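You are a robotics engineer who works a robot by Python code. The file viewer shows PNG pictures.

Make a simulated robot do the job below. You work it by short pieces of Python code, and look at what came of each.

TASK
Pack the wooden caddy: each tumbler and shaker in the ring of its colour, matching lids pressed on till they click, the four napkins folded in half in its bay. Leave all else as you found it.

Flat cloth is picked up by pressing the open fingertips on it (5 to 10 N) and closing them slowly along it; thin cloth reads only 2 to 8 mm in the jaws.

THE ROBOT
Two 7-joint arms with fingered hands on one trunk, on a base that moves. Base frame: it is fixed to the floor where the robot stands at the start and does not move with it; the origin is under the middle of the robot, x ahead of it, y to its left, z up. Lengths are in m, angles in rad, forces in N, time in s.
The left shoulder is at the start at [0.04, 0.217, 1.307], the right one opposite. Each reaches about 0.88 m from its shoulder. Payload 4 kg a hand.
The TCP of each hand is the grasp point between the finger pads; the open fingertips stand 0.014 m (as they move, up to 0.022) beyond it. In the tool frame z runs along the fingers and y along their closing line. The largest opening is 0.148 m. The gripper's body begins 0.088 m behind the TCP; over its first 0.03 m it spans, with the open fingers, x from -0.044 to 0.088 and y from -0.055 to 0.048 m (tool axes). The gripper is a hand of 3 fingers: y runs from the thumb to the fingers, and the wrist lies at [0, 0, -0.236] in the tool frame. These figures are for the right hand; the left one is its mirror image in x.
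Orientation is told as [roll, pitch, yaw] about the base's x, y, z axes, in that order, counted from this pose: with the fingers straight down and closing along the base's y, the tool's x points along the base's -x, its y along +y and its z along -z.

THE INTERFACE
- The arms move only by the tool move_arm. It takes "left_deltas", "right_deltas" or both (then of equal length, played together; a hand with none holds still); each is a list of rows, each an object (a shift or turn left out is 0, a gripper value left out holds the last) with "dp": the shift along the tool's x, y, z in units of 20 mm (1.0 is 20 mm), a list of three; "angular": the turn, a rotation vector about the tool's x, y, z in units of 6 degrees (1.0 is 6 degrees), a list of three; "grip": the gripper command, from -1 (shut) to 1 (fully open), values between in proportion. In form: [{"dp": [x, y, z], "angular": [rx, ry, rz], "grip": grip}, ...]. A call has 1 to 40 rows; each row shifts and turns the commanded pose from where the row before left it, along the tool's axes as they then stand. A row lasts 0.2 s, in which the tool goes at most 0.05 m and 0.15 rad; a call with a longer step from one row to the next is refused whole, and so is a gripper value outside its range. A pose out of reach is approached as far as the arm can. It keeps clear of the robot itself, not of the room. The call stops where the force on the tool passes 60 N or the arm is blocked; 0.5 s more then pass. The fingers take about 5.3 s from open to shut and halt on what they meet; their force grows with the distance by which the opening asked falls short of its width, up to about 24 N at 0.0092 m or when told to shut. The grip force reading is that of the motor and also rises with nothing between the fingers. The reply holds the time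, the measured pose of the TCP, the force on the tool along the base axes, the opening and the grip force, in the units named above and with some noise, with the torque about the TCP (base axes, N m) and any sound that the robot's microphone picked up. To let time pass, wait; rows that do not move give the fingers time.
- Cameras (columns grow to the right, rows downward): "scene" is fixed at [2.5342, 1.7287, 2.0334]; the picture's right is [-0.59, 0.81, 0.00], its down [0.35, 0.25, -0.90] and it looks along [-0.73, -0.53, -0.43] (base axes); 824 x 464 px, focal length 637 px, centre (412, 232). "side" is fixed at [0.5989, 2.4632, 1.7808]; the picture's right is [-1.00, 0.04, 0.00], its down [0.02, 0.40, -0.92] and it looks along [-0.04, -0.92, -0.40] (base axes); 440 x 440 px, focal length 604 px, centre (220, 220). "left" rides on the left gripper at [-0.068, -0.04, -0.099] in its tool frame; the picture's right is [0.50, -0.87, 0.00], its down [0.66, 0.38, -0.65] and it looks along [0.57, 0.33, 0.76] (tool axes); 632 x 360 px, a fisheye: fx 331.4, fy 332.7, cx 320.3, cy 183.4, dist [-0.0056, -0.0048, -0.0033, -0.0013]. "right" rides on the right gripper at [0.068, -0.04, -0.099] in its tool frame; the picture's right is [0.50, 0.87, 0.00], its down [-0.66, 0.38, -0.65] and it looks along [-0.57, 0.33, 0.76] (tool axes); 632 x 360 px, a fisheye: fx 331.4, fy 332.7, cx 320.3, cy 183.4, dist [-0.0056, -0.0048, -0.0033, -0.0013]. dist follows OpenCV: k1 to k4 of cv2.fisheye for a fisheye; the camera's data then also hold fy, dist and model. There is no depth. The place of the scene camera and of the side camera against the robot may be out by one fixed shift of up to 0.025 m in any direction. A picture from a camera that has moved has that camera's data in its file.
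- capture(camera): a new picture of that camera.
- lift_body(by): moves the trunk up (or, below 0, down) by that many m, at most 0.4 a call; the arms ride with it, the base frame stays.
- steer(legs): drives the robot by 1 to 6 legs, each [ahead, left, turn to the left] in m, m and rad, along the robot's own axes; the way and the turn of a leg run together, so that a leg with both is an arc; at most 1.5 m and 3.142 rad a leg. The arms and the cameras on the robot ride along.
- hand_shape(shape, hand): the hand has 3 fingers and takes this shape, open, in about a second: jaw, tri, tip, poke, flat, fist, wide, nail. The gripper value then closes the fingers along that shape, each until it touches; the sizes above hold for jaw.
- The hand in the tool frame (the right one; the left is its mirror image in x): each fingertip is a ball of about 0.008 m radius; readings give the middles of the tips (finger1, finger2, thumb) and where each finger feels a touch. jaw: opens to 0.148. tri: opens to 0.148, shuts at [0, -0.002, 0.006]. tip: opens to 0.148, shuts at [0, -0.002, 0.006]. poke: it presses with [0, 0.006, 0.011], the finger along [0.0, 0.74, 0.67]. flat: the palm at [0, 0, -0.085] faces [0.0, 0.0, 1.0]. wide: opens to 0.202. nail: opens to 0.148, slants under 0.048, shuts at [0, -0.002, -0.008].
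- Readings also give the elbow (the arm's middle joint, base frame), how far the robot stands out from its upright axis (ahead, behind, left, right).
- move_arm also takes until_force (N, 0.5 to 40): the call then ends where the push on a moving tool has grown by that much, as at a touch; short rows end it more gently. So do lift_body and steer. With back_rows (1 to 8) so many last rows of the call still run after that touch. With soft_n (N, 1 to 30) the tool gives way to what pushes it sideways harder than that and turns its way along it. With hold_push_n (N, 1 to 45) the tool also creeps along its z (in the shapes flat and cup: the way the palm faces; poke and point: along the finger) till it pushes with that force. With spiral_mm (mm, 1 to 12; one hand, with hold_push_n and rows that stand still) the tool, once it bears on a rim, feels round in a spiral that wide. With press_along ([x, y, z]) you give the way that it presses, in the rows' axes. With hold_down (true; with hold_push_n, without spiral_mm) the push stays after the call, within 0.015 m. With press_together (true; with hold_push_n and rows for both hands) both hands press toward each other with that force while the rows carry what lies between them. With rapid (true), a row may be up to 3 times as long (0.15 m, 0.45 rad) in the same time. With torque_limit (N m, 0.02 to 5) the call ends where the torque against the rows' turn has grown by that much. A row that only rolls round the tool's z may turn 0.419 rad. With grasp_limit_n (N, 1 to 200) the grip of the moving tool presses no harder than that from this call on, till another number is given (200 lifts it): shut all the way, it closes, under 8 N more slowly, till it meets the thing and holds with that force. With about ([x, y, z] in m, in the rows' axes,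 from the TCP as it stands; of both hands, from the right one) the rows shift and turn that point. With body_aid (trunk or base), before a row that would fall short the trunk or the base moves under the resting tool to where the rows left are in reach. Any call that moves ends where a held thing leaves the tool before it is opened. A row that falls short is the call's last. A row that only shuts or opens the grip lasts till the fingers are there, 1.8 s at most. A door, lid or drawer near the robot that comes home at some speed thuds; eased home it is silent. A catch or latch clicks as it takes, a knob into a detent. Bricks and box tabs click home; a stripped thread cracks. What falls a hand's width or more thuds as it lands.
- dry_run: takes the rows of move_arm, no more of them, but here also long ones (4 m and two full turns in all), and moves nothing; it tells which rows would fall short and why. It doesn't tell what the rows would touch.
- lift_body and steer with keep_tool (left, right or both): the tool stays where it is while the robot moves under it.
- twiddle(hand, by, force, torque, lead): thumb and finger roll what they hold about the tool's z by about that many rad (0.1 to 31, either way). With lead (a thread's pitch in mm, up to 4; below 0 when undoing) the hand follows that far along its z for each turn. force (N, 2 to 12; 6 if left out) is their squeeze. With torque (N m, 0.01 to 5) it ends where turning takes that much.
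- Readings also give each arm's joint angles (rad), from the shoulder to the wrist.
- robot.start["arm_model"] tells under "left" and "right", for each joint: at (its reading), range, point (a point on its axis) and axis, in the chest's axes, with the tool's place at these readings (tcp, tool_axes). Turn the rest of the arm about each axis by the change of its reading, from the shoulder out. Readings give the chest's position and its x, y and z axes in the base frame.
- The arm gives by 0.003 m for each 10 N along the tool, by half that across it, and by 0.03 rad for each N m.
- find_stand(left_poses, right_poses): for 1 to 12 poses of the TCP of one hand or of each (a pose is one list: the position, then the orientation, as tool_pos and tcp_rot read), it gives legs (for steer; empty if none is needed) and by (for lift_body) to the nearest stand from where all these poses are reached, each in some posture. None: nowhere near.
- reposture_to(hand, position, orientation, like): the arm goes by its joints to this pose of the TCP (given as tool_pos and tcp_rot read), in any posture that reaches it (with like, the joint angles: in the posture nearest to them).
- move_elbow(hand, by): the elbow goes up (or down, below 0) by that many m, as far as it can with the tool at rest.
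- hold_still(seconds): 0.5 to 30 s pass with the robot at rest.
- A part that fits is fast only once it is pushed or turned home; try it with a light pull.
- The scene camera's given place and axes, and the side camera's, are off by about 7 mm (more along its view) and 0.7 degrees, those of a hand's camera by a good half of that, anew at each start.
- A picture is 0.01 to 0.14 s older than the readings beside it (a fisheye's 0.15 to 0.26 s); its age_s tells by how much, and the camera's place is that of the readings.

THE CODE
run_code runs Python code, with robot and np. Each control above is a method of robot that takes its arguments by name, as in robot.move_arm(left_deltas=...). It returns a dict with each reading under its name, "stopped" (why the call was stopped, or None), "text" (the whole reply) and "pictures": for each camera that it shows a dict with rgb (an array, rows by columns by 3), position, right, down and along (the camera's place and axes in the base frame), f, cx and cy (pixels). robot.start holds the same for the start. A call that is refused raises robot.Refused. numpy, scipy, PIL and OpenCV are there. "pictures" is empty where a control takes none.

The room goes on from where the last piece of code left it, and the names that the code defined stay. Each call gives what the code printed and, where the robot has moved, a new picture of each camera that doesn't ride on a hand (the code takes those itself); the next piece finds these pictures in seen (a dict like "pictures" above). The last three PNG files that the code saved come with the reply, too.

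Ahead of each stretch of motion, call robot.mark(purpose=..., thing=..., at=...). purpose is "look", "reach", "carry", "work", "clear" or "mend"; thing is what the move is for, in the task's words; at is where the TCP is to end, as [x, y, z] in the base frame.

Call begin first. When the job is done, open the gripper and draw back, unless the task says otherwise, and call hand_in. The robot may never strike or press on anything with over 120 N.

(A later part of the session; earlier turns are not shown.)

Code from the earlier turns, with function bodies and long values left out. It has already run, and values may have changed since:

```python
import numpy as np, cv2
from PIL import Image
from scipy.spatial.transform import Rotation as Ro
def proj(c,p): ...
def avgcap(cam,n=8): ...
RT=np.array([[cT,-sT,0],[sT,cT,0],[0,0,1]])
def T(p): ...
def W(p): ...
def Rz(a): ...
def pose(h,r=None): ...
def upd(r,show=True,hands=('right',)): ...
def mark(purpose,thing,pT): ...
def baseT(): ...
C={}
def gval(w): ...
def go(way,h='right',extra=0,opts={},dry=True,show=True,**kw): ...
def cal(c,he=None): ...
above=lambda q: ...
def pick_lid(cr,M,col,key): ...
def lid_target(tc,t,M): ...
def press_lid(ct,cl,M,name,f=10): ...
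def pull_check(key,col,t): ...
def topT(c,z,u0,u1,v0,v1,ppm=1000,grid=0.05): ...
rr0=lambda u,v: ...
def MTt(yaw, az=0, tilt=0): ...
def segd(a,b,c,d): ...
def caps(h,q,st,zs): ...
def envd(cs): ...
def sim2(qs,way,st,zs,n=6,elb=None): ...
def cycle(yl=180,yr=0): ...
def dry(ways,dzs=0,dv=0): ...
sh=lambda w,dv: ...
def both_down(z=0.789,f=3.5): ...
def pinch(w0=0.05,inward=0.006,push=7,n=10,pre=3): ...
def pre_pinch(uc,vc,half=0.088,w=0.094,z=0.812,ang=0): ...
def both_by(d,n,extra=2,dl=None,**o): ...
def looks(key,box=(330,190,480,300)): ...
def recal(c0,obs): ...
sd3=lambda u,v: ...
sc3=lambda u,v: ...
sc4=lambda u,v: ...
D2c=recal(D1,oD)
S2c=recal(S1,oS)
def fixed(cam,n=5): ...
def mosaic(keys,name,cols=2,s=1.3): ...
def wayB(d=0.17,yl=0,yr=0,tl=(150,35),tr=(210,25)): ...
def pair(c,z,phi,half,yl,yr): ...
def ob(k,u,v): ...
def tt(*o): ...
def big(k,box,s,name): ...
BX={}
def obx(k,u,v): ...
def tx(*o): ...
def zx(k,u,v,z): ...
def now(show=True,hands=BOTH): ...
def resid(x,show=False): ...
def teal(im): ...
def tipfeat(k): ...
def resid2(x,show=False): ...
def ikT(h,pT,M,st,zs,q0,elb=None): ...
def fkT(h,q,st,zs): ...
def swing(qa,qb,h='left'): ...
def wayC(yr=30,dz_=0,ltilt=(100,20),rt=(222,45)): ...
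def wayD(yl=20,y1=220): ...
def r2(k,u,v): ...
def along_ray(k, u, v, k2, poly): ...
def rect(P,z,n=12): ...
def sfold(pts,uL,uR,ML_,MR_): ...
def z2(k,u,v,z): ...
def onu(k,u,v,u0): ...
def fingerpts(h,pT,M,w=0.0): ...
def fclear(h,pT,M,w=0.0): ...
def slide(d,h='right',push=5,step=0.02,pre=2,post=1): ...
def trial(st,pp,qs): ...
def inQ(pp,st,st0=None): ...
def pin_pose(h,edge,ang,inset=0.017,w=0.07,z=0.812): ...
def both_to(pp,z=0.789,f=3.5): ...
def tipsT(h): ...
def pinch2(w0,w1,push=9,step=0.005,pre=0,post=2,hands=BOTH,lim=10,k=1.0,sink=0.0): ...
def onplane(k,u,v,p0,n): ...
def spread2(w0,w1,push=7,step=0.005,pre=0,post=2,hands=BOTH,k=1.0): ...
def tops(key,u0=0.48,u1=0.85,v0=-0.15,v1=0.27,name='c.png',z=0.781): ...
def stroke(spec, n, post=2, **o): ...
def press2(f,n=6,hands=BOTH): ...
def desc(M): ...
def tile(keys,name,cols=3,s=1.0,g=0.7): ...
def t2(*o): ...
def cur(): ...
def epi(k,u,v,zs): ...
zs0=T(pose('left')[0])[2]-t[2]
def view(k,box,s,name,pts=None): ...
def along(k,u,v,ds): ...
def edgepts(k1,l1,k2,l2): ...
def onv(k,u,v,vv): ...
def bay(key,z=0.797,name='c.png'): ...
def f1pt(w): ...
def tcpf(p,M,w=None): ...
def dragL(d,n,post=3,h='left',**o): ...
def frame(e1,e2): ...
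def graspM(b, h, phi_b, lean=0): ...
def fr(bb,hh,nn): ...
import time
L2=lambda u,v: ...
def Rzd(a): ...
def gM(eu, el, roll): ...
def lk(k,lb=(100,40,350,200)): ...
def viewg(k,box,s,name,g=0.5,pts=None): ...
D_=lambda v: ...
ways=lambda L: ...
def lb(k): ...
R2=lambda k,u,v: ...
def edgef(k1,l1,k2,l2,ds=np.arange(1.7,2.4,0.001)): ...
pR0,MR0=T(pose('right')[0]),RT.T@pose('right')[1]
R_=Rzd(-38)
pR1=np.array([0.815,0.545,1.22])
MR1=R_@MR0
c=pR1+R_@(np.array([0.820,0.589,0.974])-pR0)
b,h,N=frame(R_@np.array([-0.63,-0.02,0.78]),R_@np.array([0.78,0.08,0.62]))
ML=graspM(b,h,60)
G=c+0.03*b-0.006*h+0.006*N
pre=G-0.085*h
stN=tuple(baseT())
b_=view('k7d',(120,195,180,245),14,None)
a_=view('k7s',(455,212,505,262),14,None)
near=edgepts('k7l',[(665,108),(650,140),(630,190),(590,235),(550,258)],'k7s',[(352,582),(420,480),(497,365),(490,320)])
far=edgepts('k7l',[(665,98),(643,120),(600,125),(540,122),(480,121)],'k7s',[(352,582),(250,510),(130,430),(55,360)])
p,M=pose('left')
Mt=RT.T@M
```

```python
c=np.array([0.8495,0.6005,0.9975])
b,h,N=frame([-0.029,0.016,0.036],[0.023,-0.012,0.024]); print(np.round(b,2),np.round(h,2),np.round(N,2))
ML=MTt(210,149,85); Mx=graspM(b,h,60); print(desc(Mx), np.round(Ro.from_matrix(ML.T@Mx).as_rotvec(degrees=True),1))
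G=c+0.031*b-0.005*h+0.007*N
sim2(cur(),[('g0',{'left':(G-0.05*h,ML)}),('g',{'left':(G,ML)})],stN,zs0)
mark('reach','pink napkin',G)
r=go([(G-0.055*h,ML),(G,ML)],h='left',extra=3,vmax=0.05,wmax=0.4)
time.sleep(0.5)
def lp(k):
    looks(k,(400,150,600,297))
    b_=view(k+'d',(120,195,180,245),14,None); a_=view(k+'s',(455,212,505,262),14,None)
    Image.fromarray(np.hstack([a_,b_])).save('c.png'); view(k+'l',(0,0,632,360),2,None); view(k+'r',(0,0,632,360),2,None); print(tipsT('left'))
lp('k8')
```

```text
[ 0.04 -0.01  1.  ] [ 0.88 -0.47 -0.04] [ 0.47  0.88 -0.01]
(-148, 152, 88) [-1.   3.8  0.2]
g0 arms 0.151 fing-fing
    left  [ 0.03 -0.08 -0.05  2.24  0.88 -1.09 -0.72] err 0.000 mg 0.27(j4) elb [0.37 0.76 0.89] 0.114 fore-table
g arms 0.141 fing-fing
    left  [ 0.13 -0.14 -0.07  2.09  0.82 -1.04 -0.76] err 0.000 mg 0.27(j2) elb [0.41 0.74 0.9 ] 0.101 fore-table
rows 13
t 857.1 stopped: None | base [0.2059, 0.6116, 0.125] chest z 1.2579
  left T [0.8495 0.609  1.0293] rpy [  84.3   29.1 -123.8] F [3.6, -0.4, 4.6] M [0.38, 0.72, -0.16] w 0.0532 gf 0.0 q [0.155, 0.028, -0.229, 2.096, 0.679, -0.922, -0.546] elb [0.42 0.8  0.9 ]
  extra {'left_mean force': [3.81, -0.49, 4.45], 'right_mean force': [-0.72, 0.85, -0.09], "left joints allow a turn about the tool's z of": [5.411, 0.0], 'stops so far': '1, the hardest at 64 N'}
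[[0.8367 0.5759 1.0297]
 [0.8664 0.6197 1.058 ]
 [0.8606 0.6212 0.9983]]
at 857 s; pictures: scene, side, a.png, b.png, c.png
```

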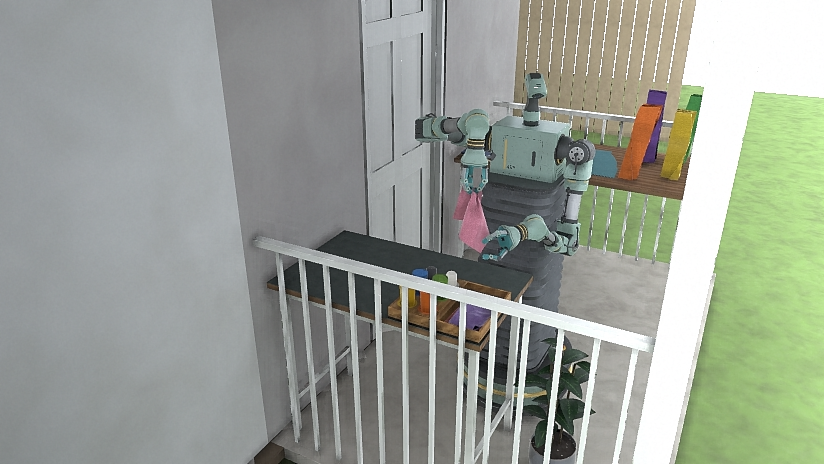

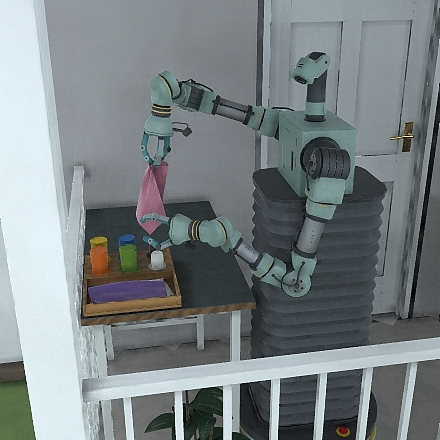

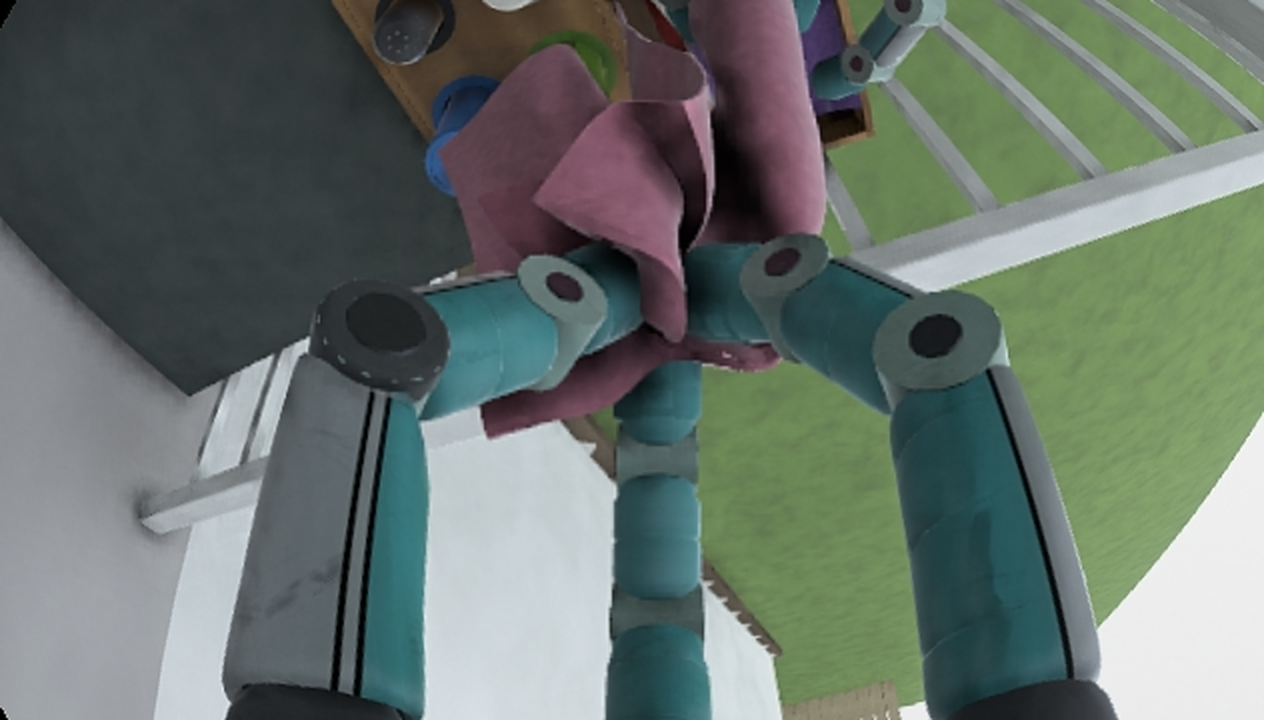

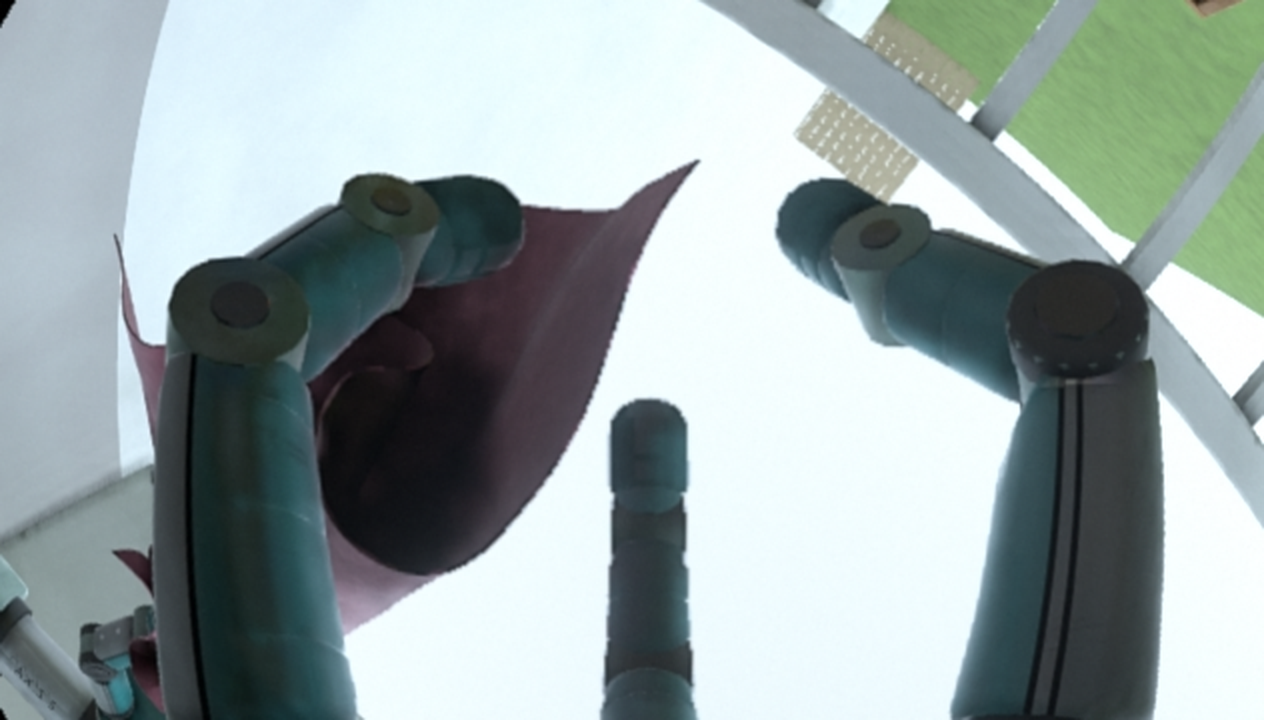

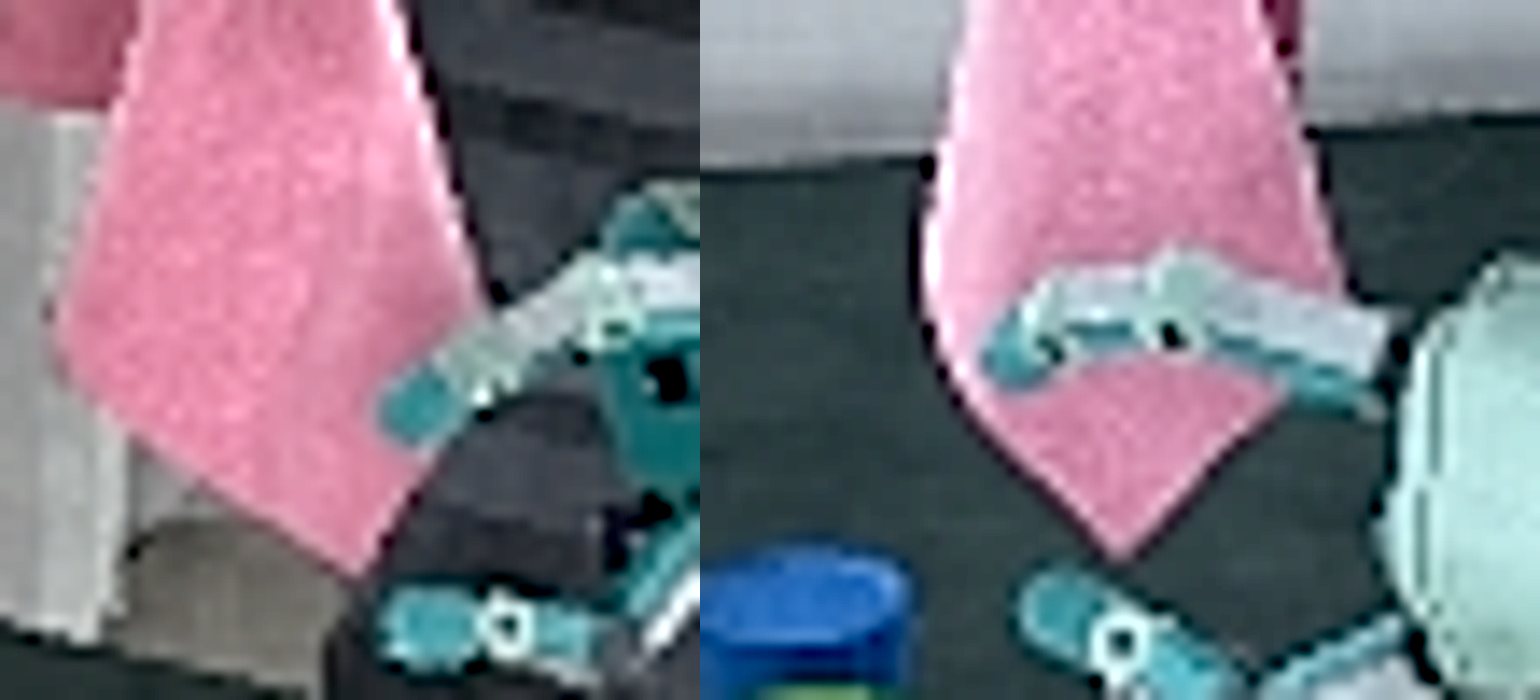

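```python
p,M=pose('left'); D_=lambda v:[float(x) for x in M.T@(RT@np.array(v))/0.02]
d=(-0.006*N+0.001*h)/6
rows=[{'dp':D_(d),'grip':gval(w)} for w in (0.046,0.038,0.03,0.022,0.014)]+[{'dp':D_(d),'grip':-1},{'grip':-1},{},{},{}]
r=upd(robot.move_arm(left_deltas=rows,grasp_limit_n=10),True,('left',))
lp('k9')
```

```text
t 859.7 stopped: None | base [0.2059, 0.6116, 0.125] chest z 1.2583
  left T [0.8473 0.6035 1.0287] rpy [  84.3   29.1 -123.8] F [4.3, -0.4, 4.7] M [0.4, 0.75, -0.23] w 0.0 gf 10.0 q [0.154, 0.035, -0.255, 2.098, 0.644, -0.908, -0.517] elb [0.42 0.8  0.9 ]
  extra {'left_mean force': [4.15, -0.26, 4.62], 'right_mean force': [-1.01, 0.6, 0.16], "left joints allow a turn about the tool's z of": [5.411, 0.0], 'stops so far': '1, the hardest at 64 N'}
[[0.8491 0.5903 1.0275]
 [0.8564 0.6039 1.0329]
 [0.8546 0.6029 1.0227]]
at 868 s; pictures: scene, side, a.png, b.png, c.png
```

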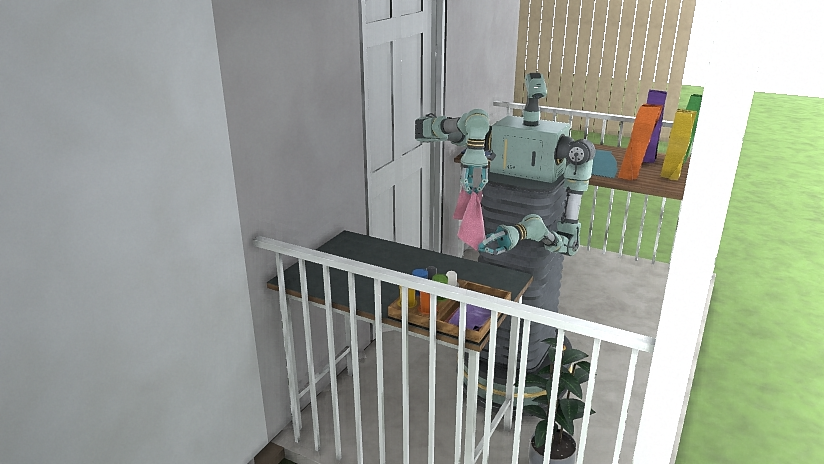

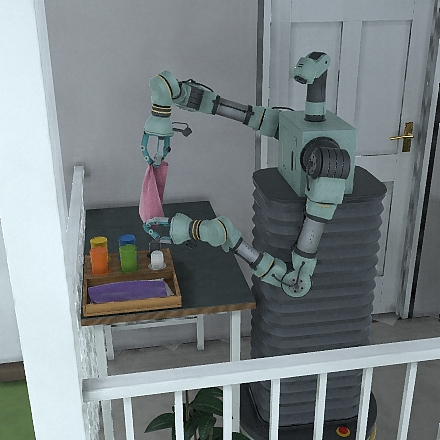

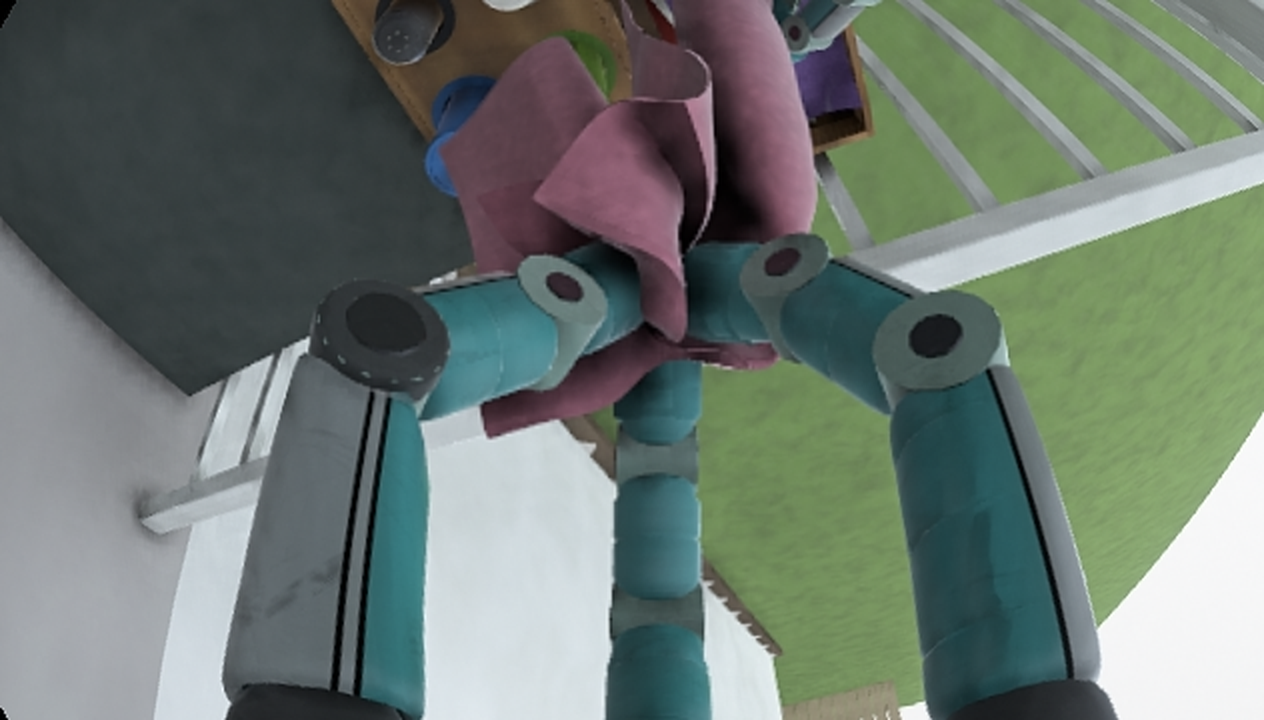

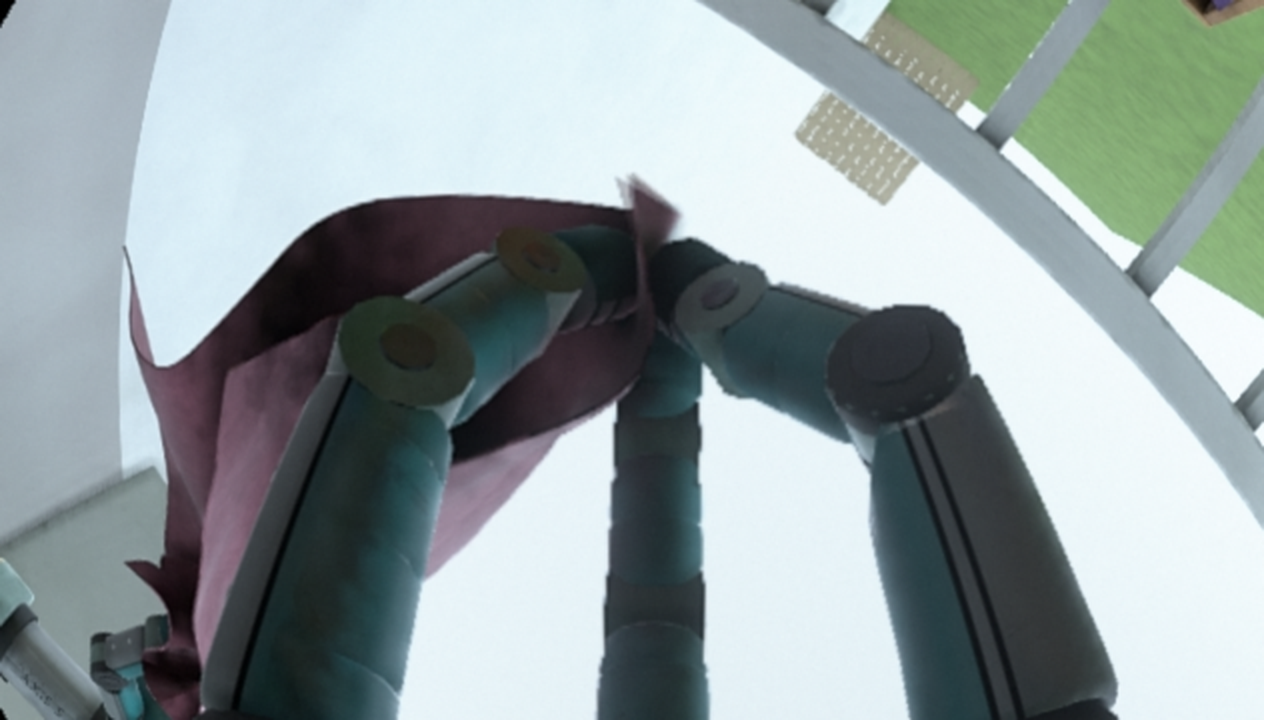

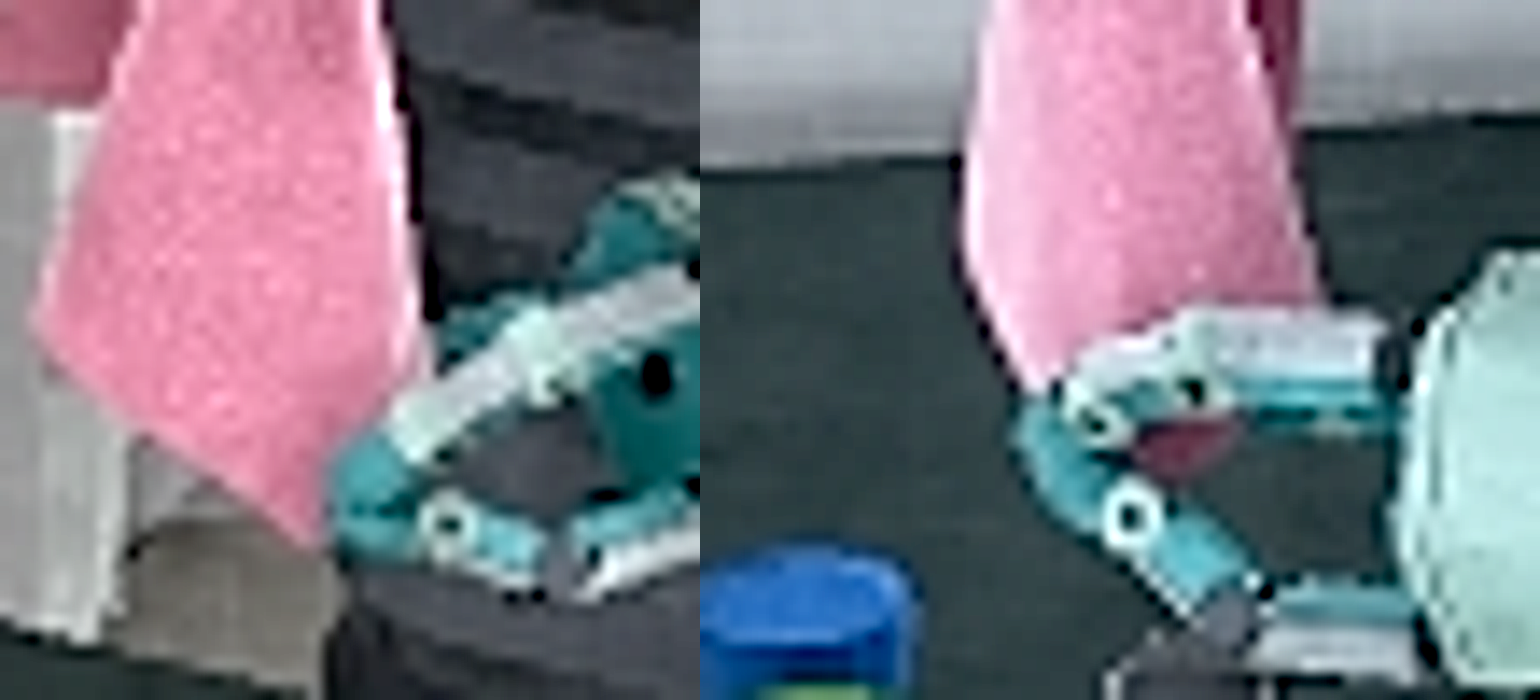

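```python
Wh={'left':[((0.82,0.625,1.11),MTt(207,142,54)),((0.83,0.63,1.215),MTt(205,131,15))],
    'right':[((0.84,0.505,1.19),MTt(-35,-135,22)),((0.855,0.525,1.125),MTt(-15,-122,42))]}
sim2(cur(),[(str(i),{h:Wh[h][i] for h in Wh}) for i in (0,1)],stN,zs0)
mark('carry','pink napkin',(0.83,0.63,1.215))
r=go(Wh,extra=1,vmax=0.09,wmax=0.45)
looks('m0',(400,150,600,297))
```

```text
0 arms 0.077 fing-fing
    left  [ 0.69  0.13 -0.27  2.25  1.48 -2.36  0.56] err 0.000 mg 0.26(j4) elb [0.59 0.83 1.  ] 0.075 up-table
    right [ 1.58  0.43 -1.08  1.65  2.2  -2.13  0.94] err 0.000 mg 0.67(j5) elb [0.67 0.22 1.27] 0.28 fing-cup
1 arms 0.042 fing-fing
    left  [ 1.57  0.32 -0.92  1.54  2.51 -2.59  1.11] err 0.000 mg 0.27(j6) elb [0.69 0.88 1.28] 0.201 up-table
    right [ 1.12  0.43 -0.7   1.81  1.8  -1.87  0.33] err 0.000 mg 0.70(j4) elb [0.64 0.22 1.13] 0.207 fing-cup
rows 16
t 872.8 stopped: None | base [0.2059, 0.6116, 0.125] chest z 1.261
  left T [0.8298 0.6303 1.2146] rpy [  14.6    4.  -154.4] F [0.6, -0.4, -0.2] M [0.06, 0.06, 0.0] w 0.0 gf 10.2 q [1.621, 0.358, -1.026, 1.567, 2.435, -2.412, 0.997] elb [0.69 0.89 1.29]
  right T [0.8561 0.5256 1.1254] rpy [ 40.9 -11.4 -19.1] F [-0.2, -1.9, -0.8] M [0.36, -0.04, 0.09] w 0.0124 gf 10.1 q [1.093, 0.429, -0.675, 1.824, 1.801, -1.888, 0.323] elb [0.63 0.22 1.12]
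  extra {"left joints allow a turn about the tool's z of": [4.189, -2.967], "right joints allow a turn about the tool's z of": [2.793, -3.665], 'stops so far': '1, the hardest at 64 N'}
at 881 s; pictures: scene, side, a.png, b.png, c.png
```

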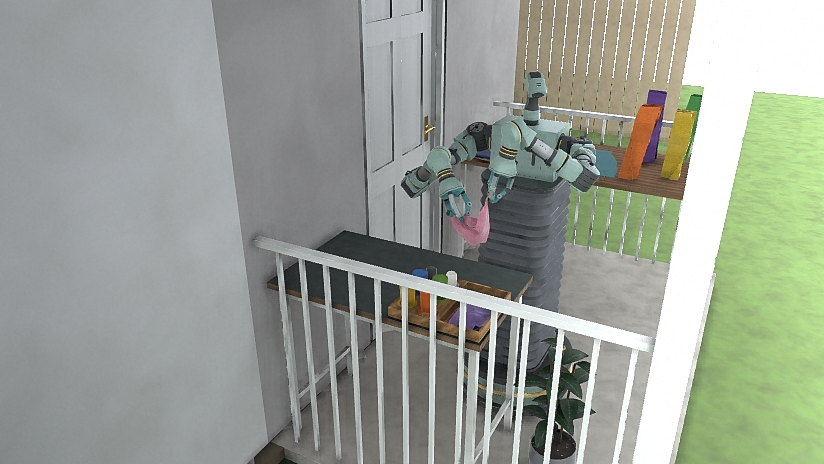

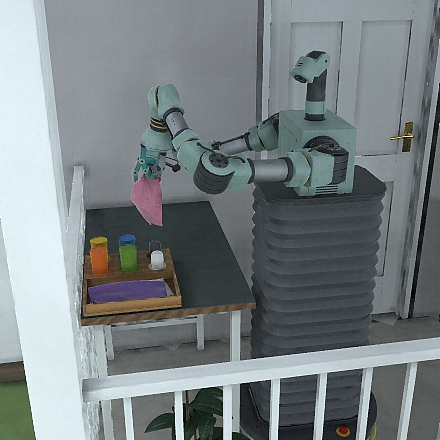

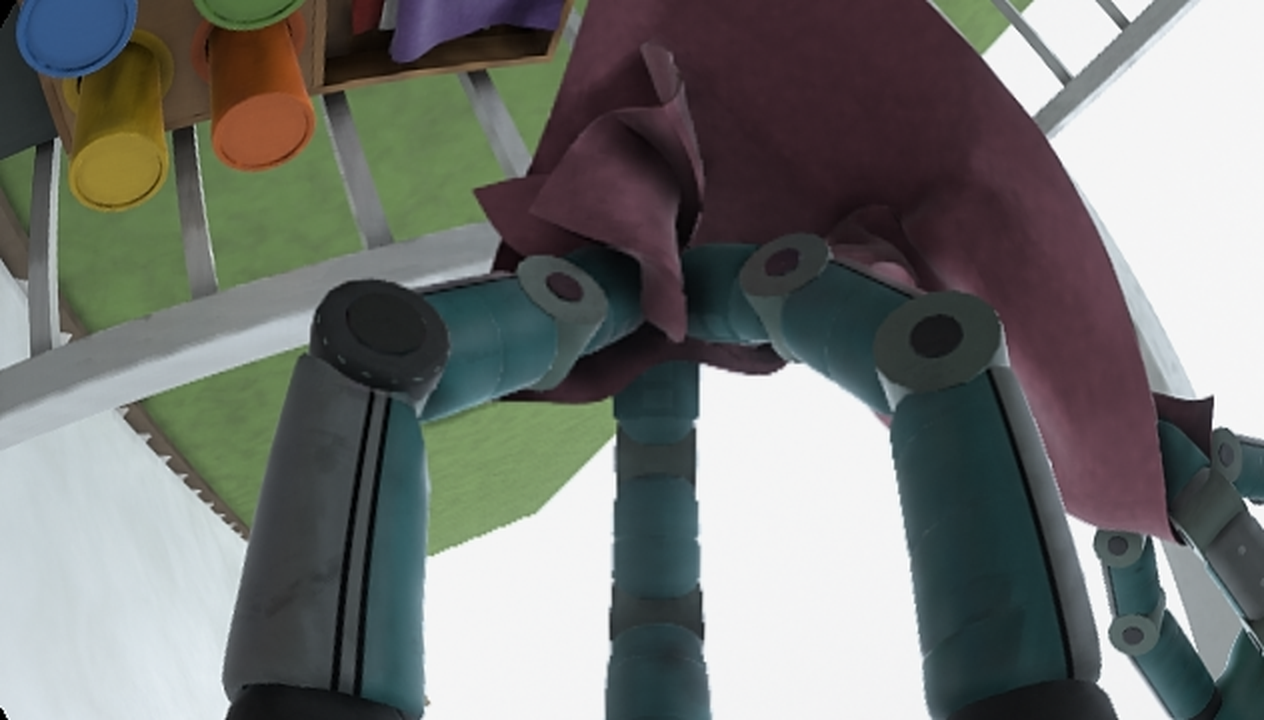

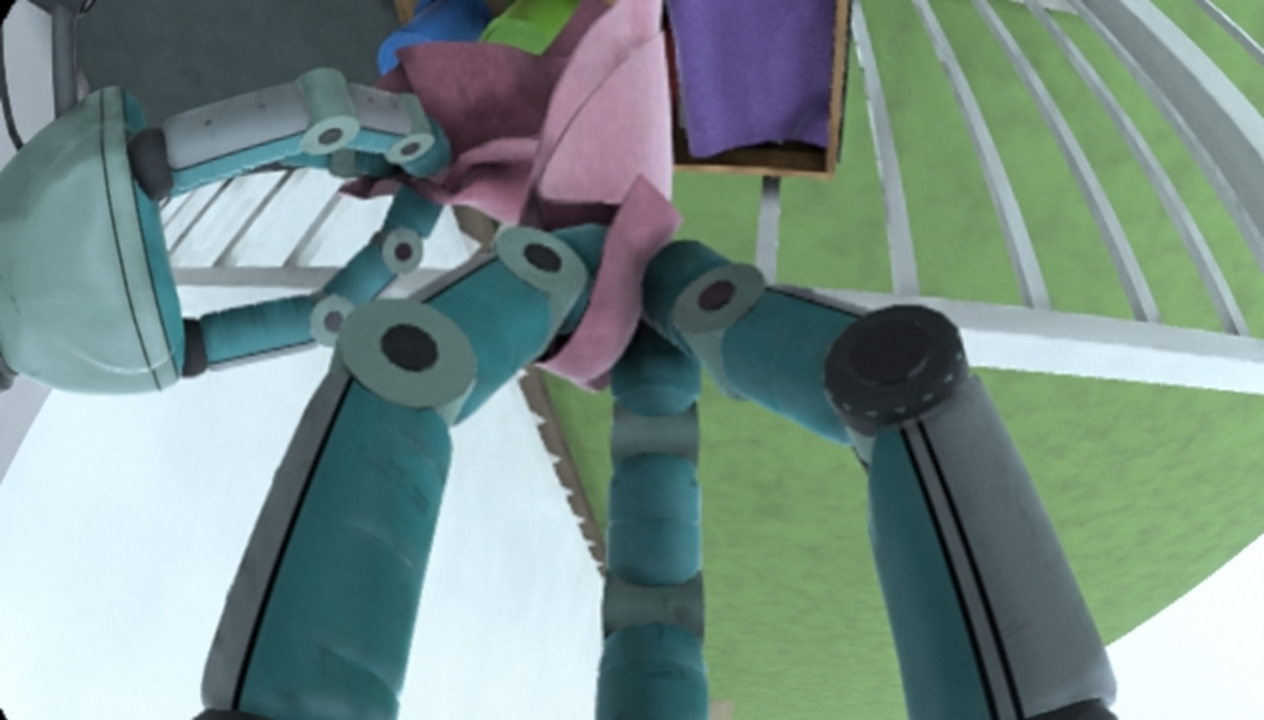

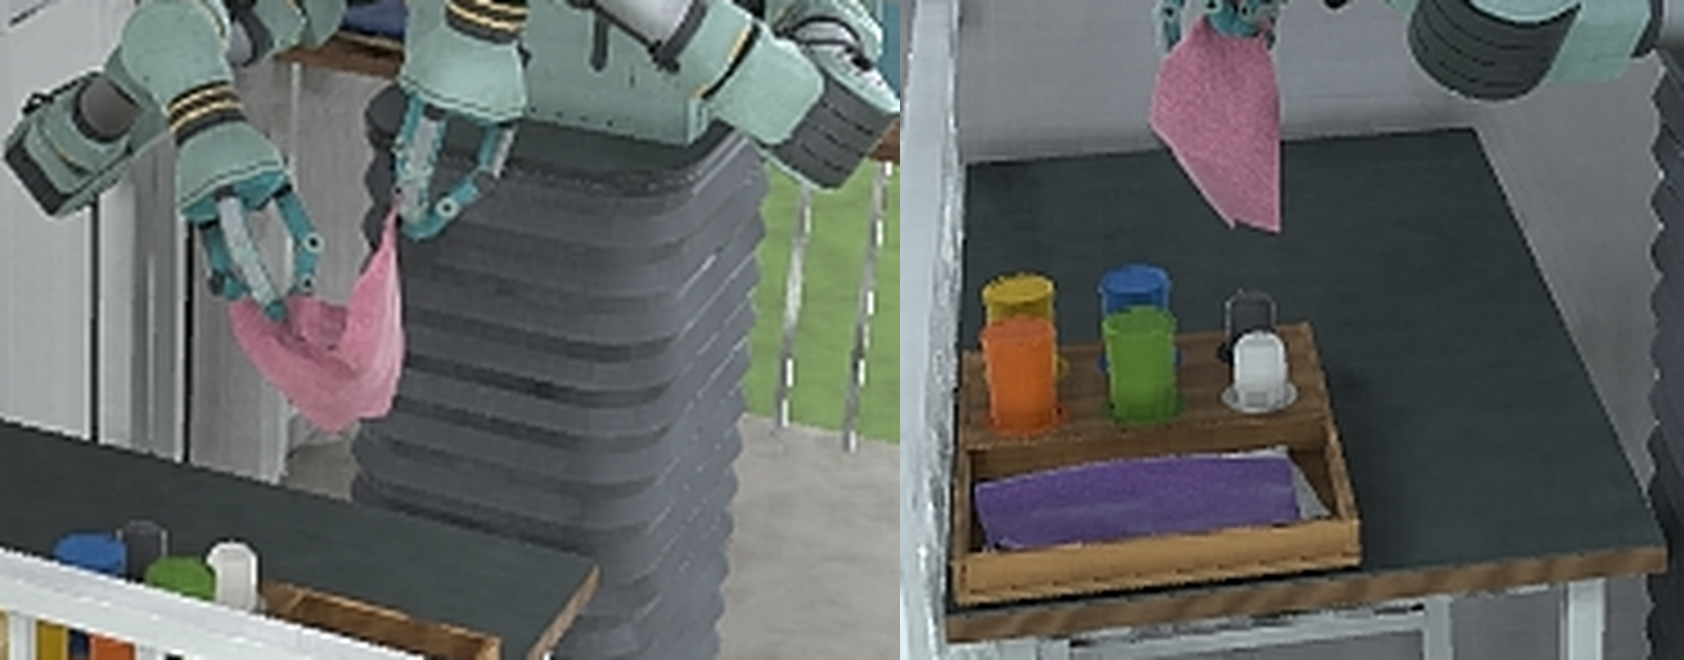

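```python
mark('clear','pink napkin',(0.84,0.45,1.11))
r=go([((0.855,0.524,1.127),MTt(-15,-122,42),0.05),((0.846,0.505,1.143),MTt(-15,-122,42),0.07),((0.835,0.46,1.15),MTt(-8,-118,50),0.06),((0.84,0.445,1.11),MTt(5,-110,60),0.045)],extra=3,vmax=0.08,wmax=0.45)
time.sleep(2.0)
looks('m1',(400,150,600,297))
```

```text
rows 13
t 885.6 stopped: None | base [0.2059, 0.6116, 0.125] chest z 1.2582
  right T [0.8396 0.4449 1.1106] rpy [ 57.3 -21.4  -6.8] F [1.3, -2.2, -1.7] M [0.49, 0.1, 0.3] w 0.0456 gf 0.1 q [0.784, 0.543, -0.29, 1.785, 2.03, -1.747, -0.415] elb [0.57 0.17 1.05]
  extra {'left_mean force': [0.76, -0.09, -0.37], 'right_mean force': [1.85, -2.42, -1.86], "right joints allow a turn about the tool's z of": [4.538, -3.142], 'stops so far': '1, the hardest at 64 N'}
at 889 s; pictures: scene, side, a.png, b.png, c.png
```

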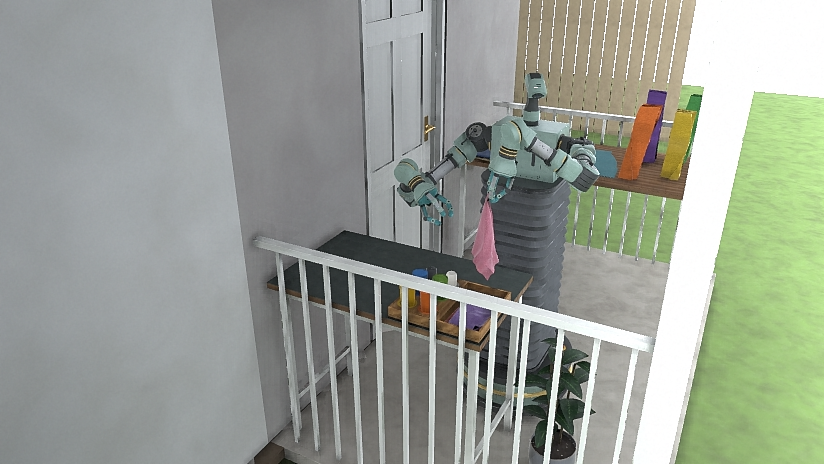

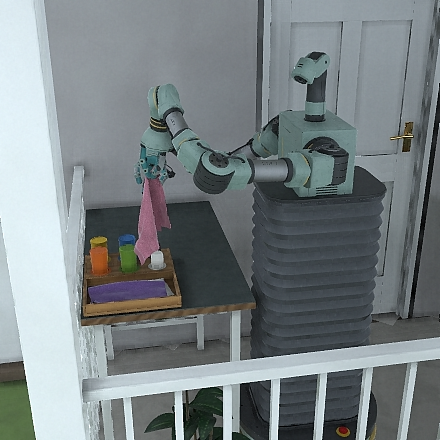

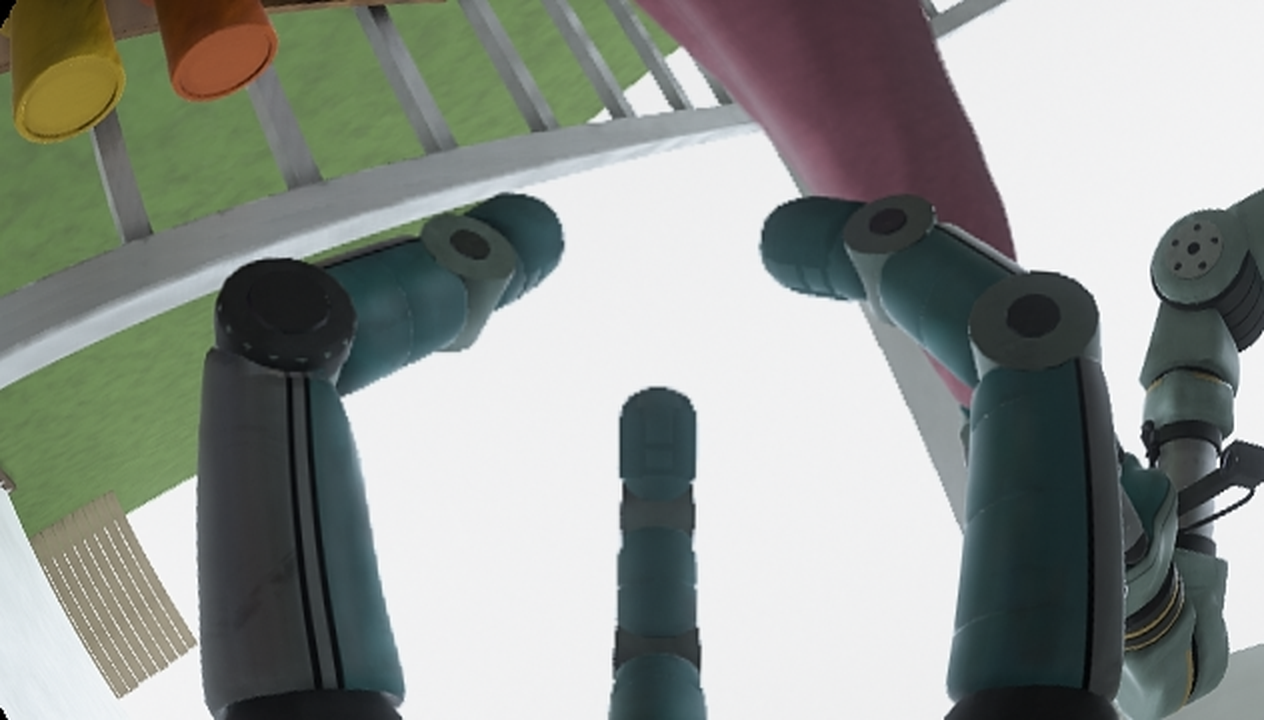

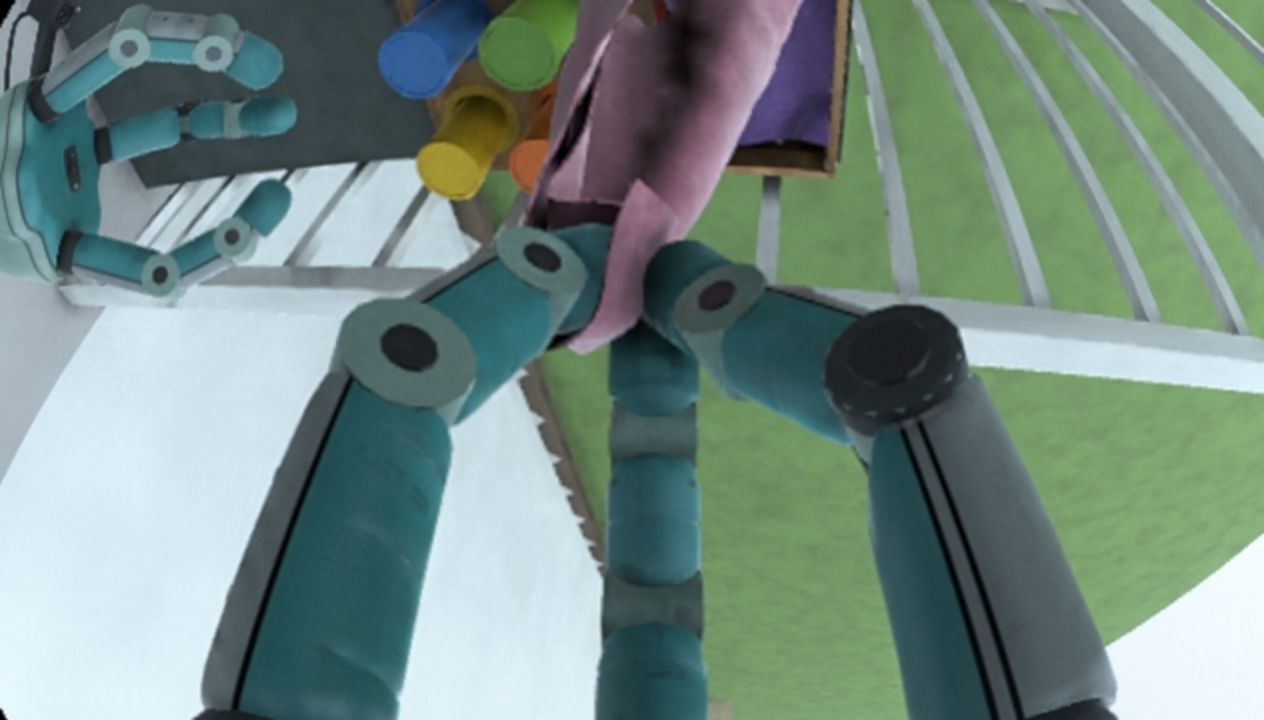

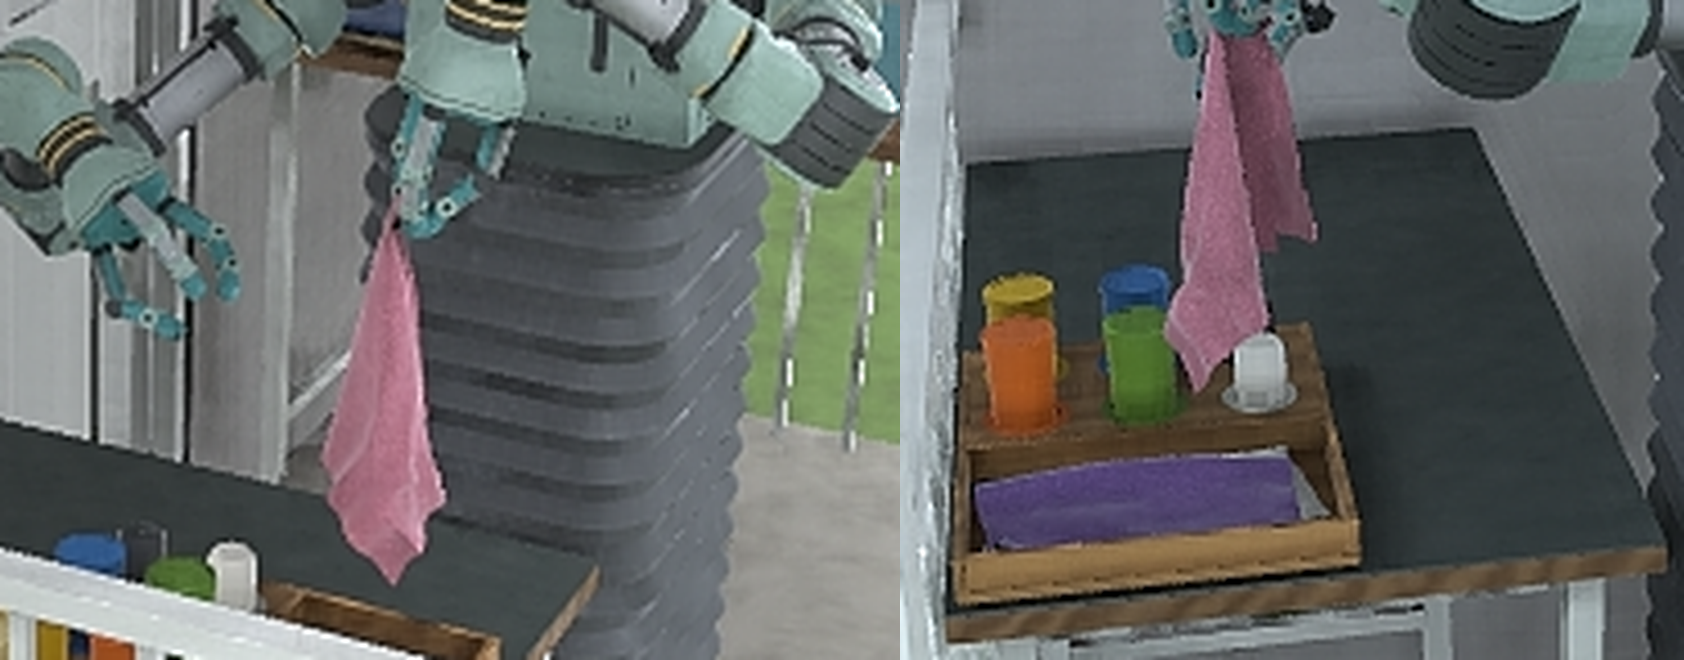

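```python
looks('m2',(400,150,600,297)); C['m2s']=avgcap('scene',12); C['m2d']=avgcap('side',12)
a=view('m2s',(455,195,515,280),12,None); b_=view('m2d',(125,172,185,257),12,None)
Image.fromarray(np.hstack([a,b_])).save('c.png'); view('m2l',(0,0,632,360),2,None); view('m2r',(0,0,632,360),2,None)
```

```text
at 889 s; pictures: a.png, b.png, c.png
```

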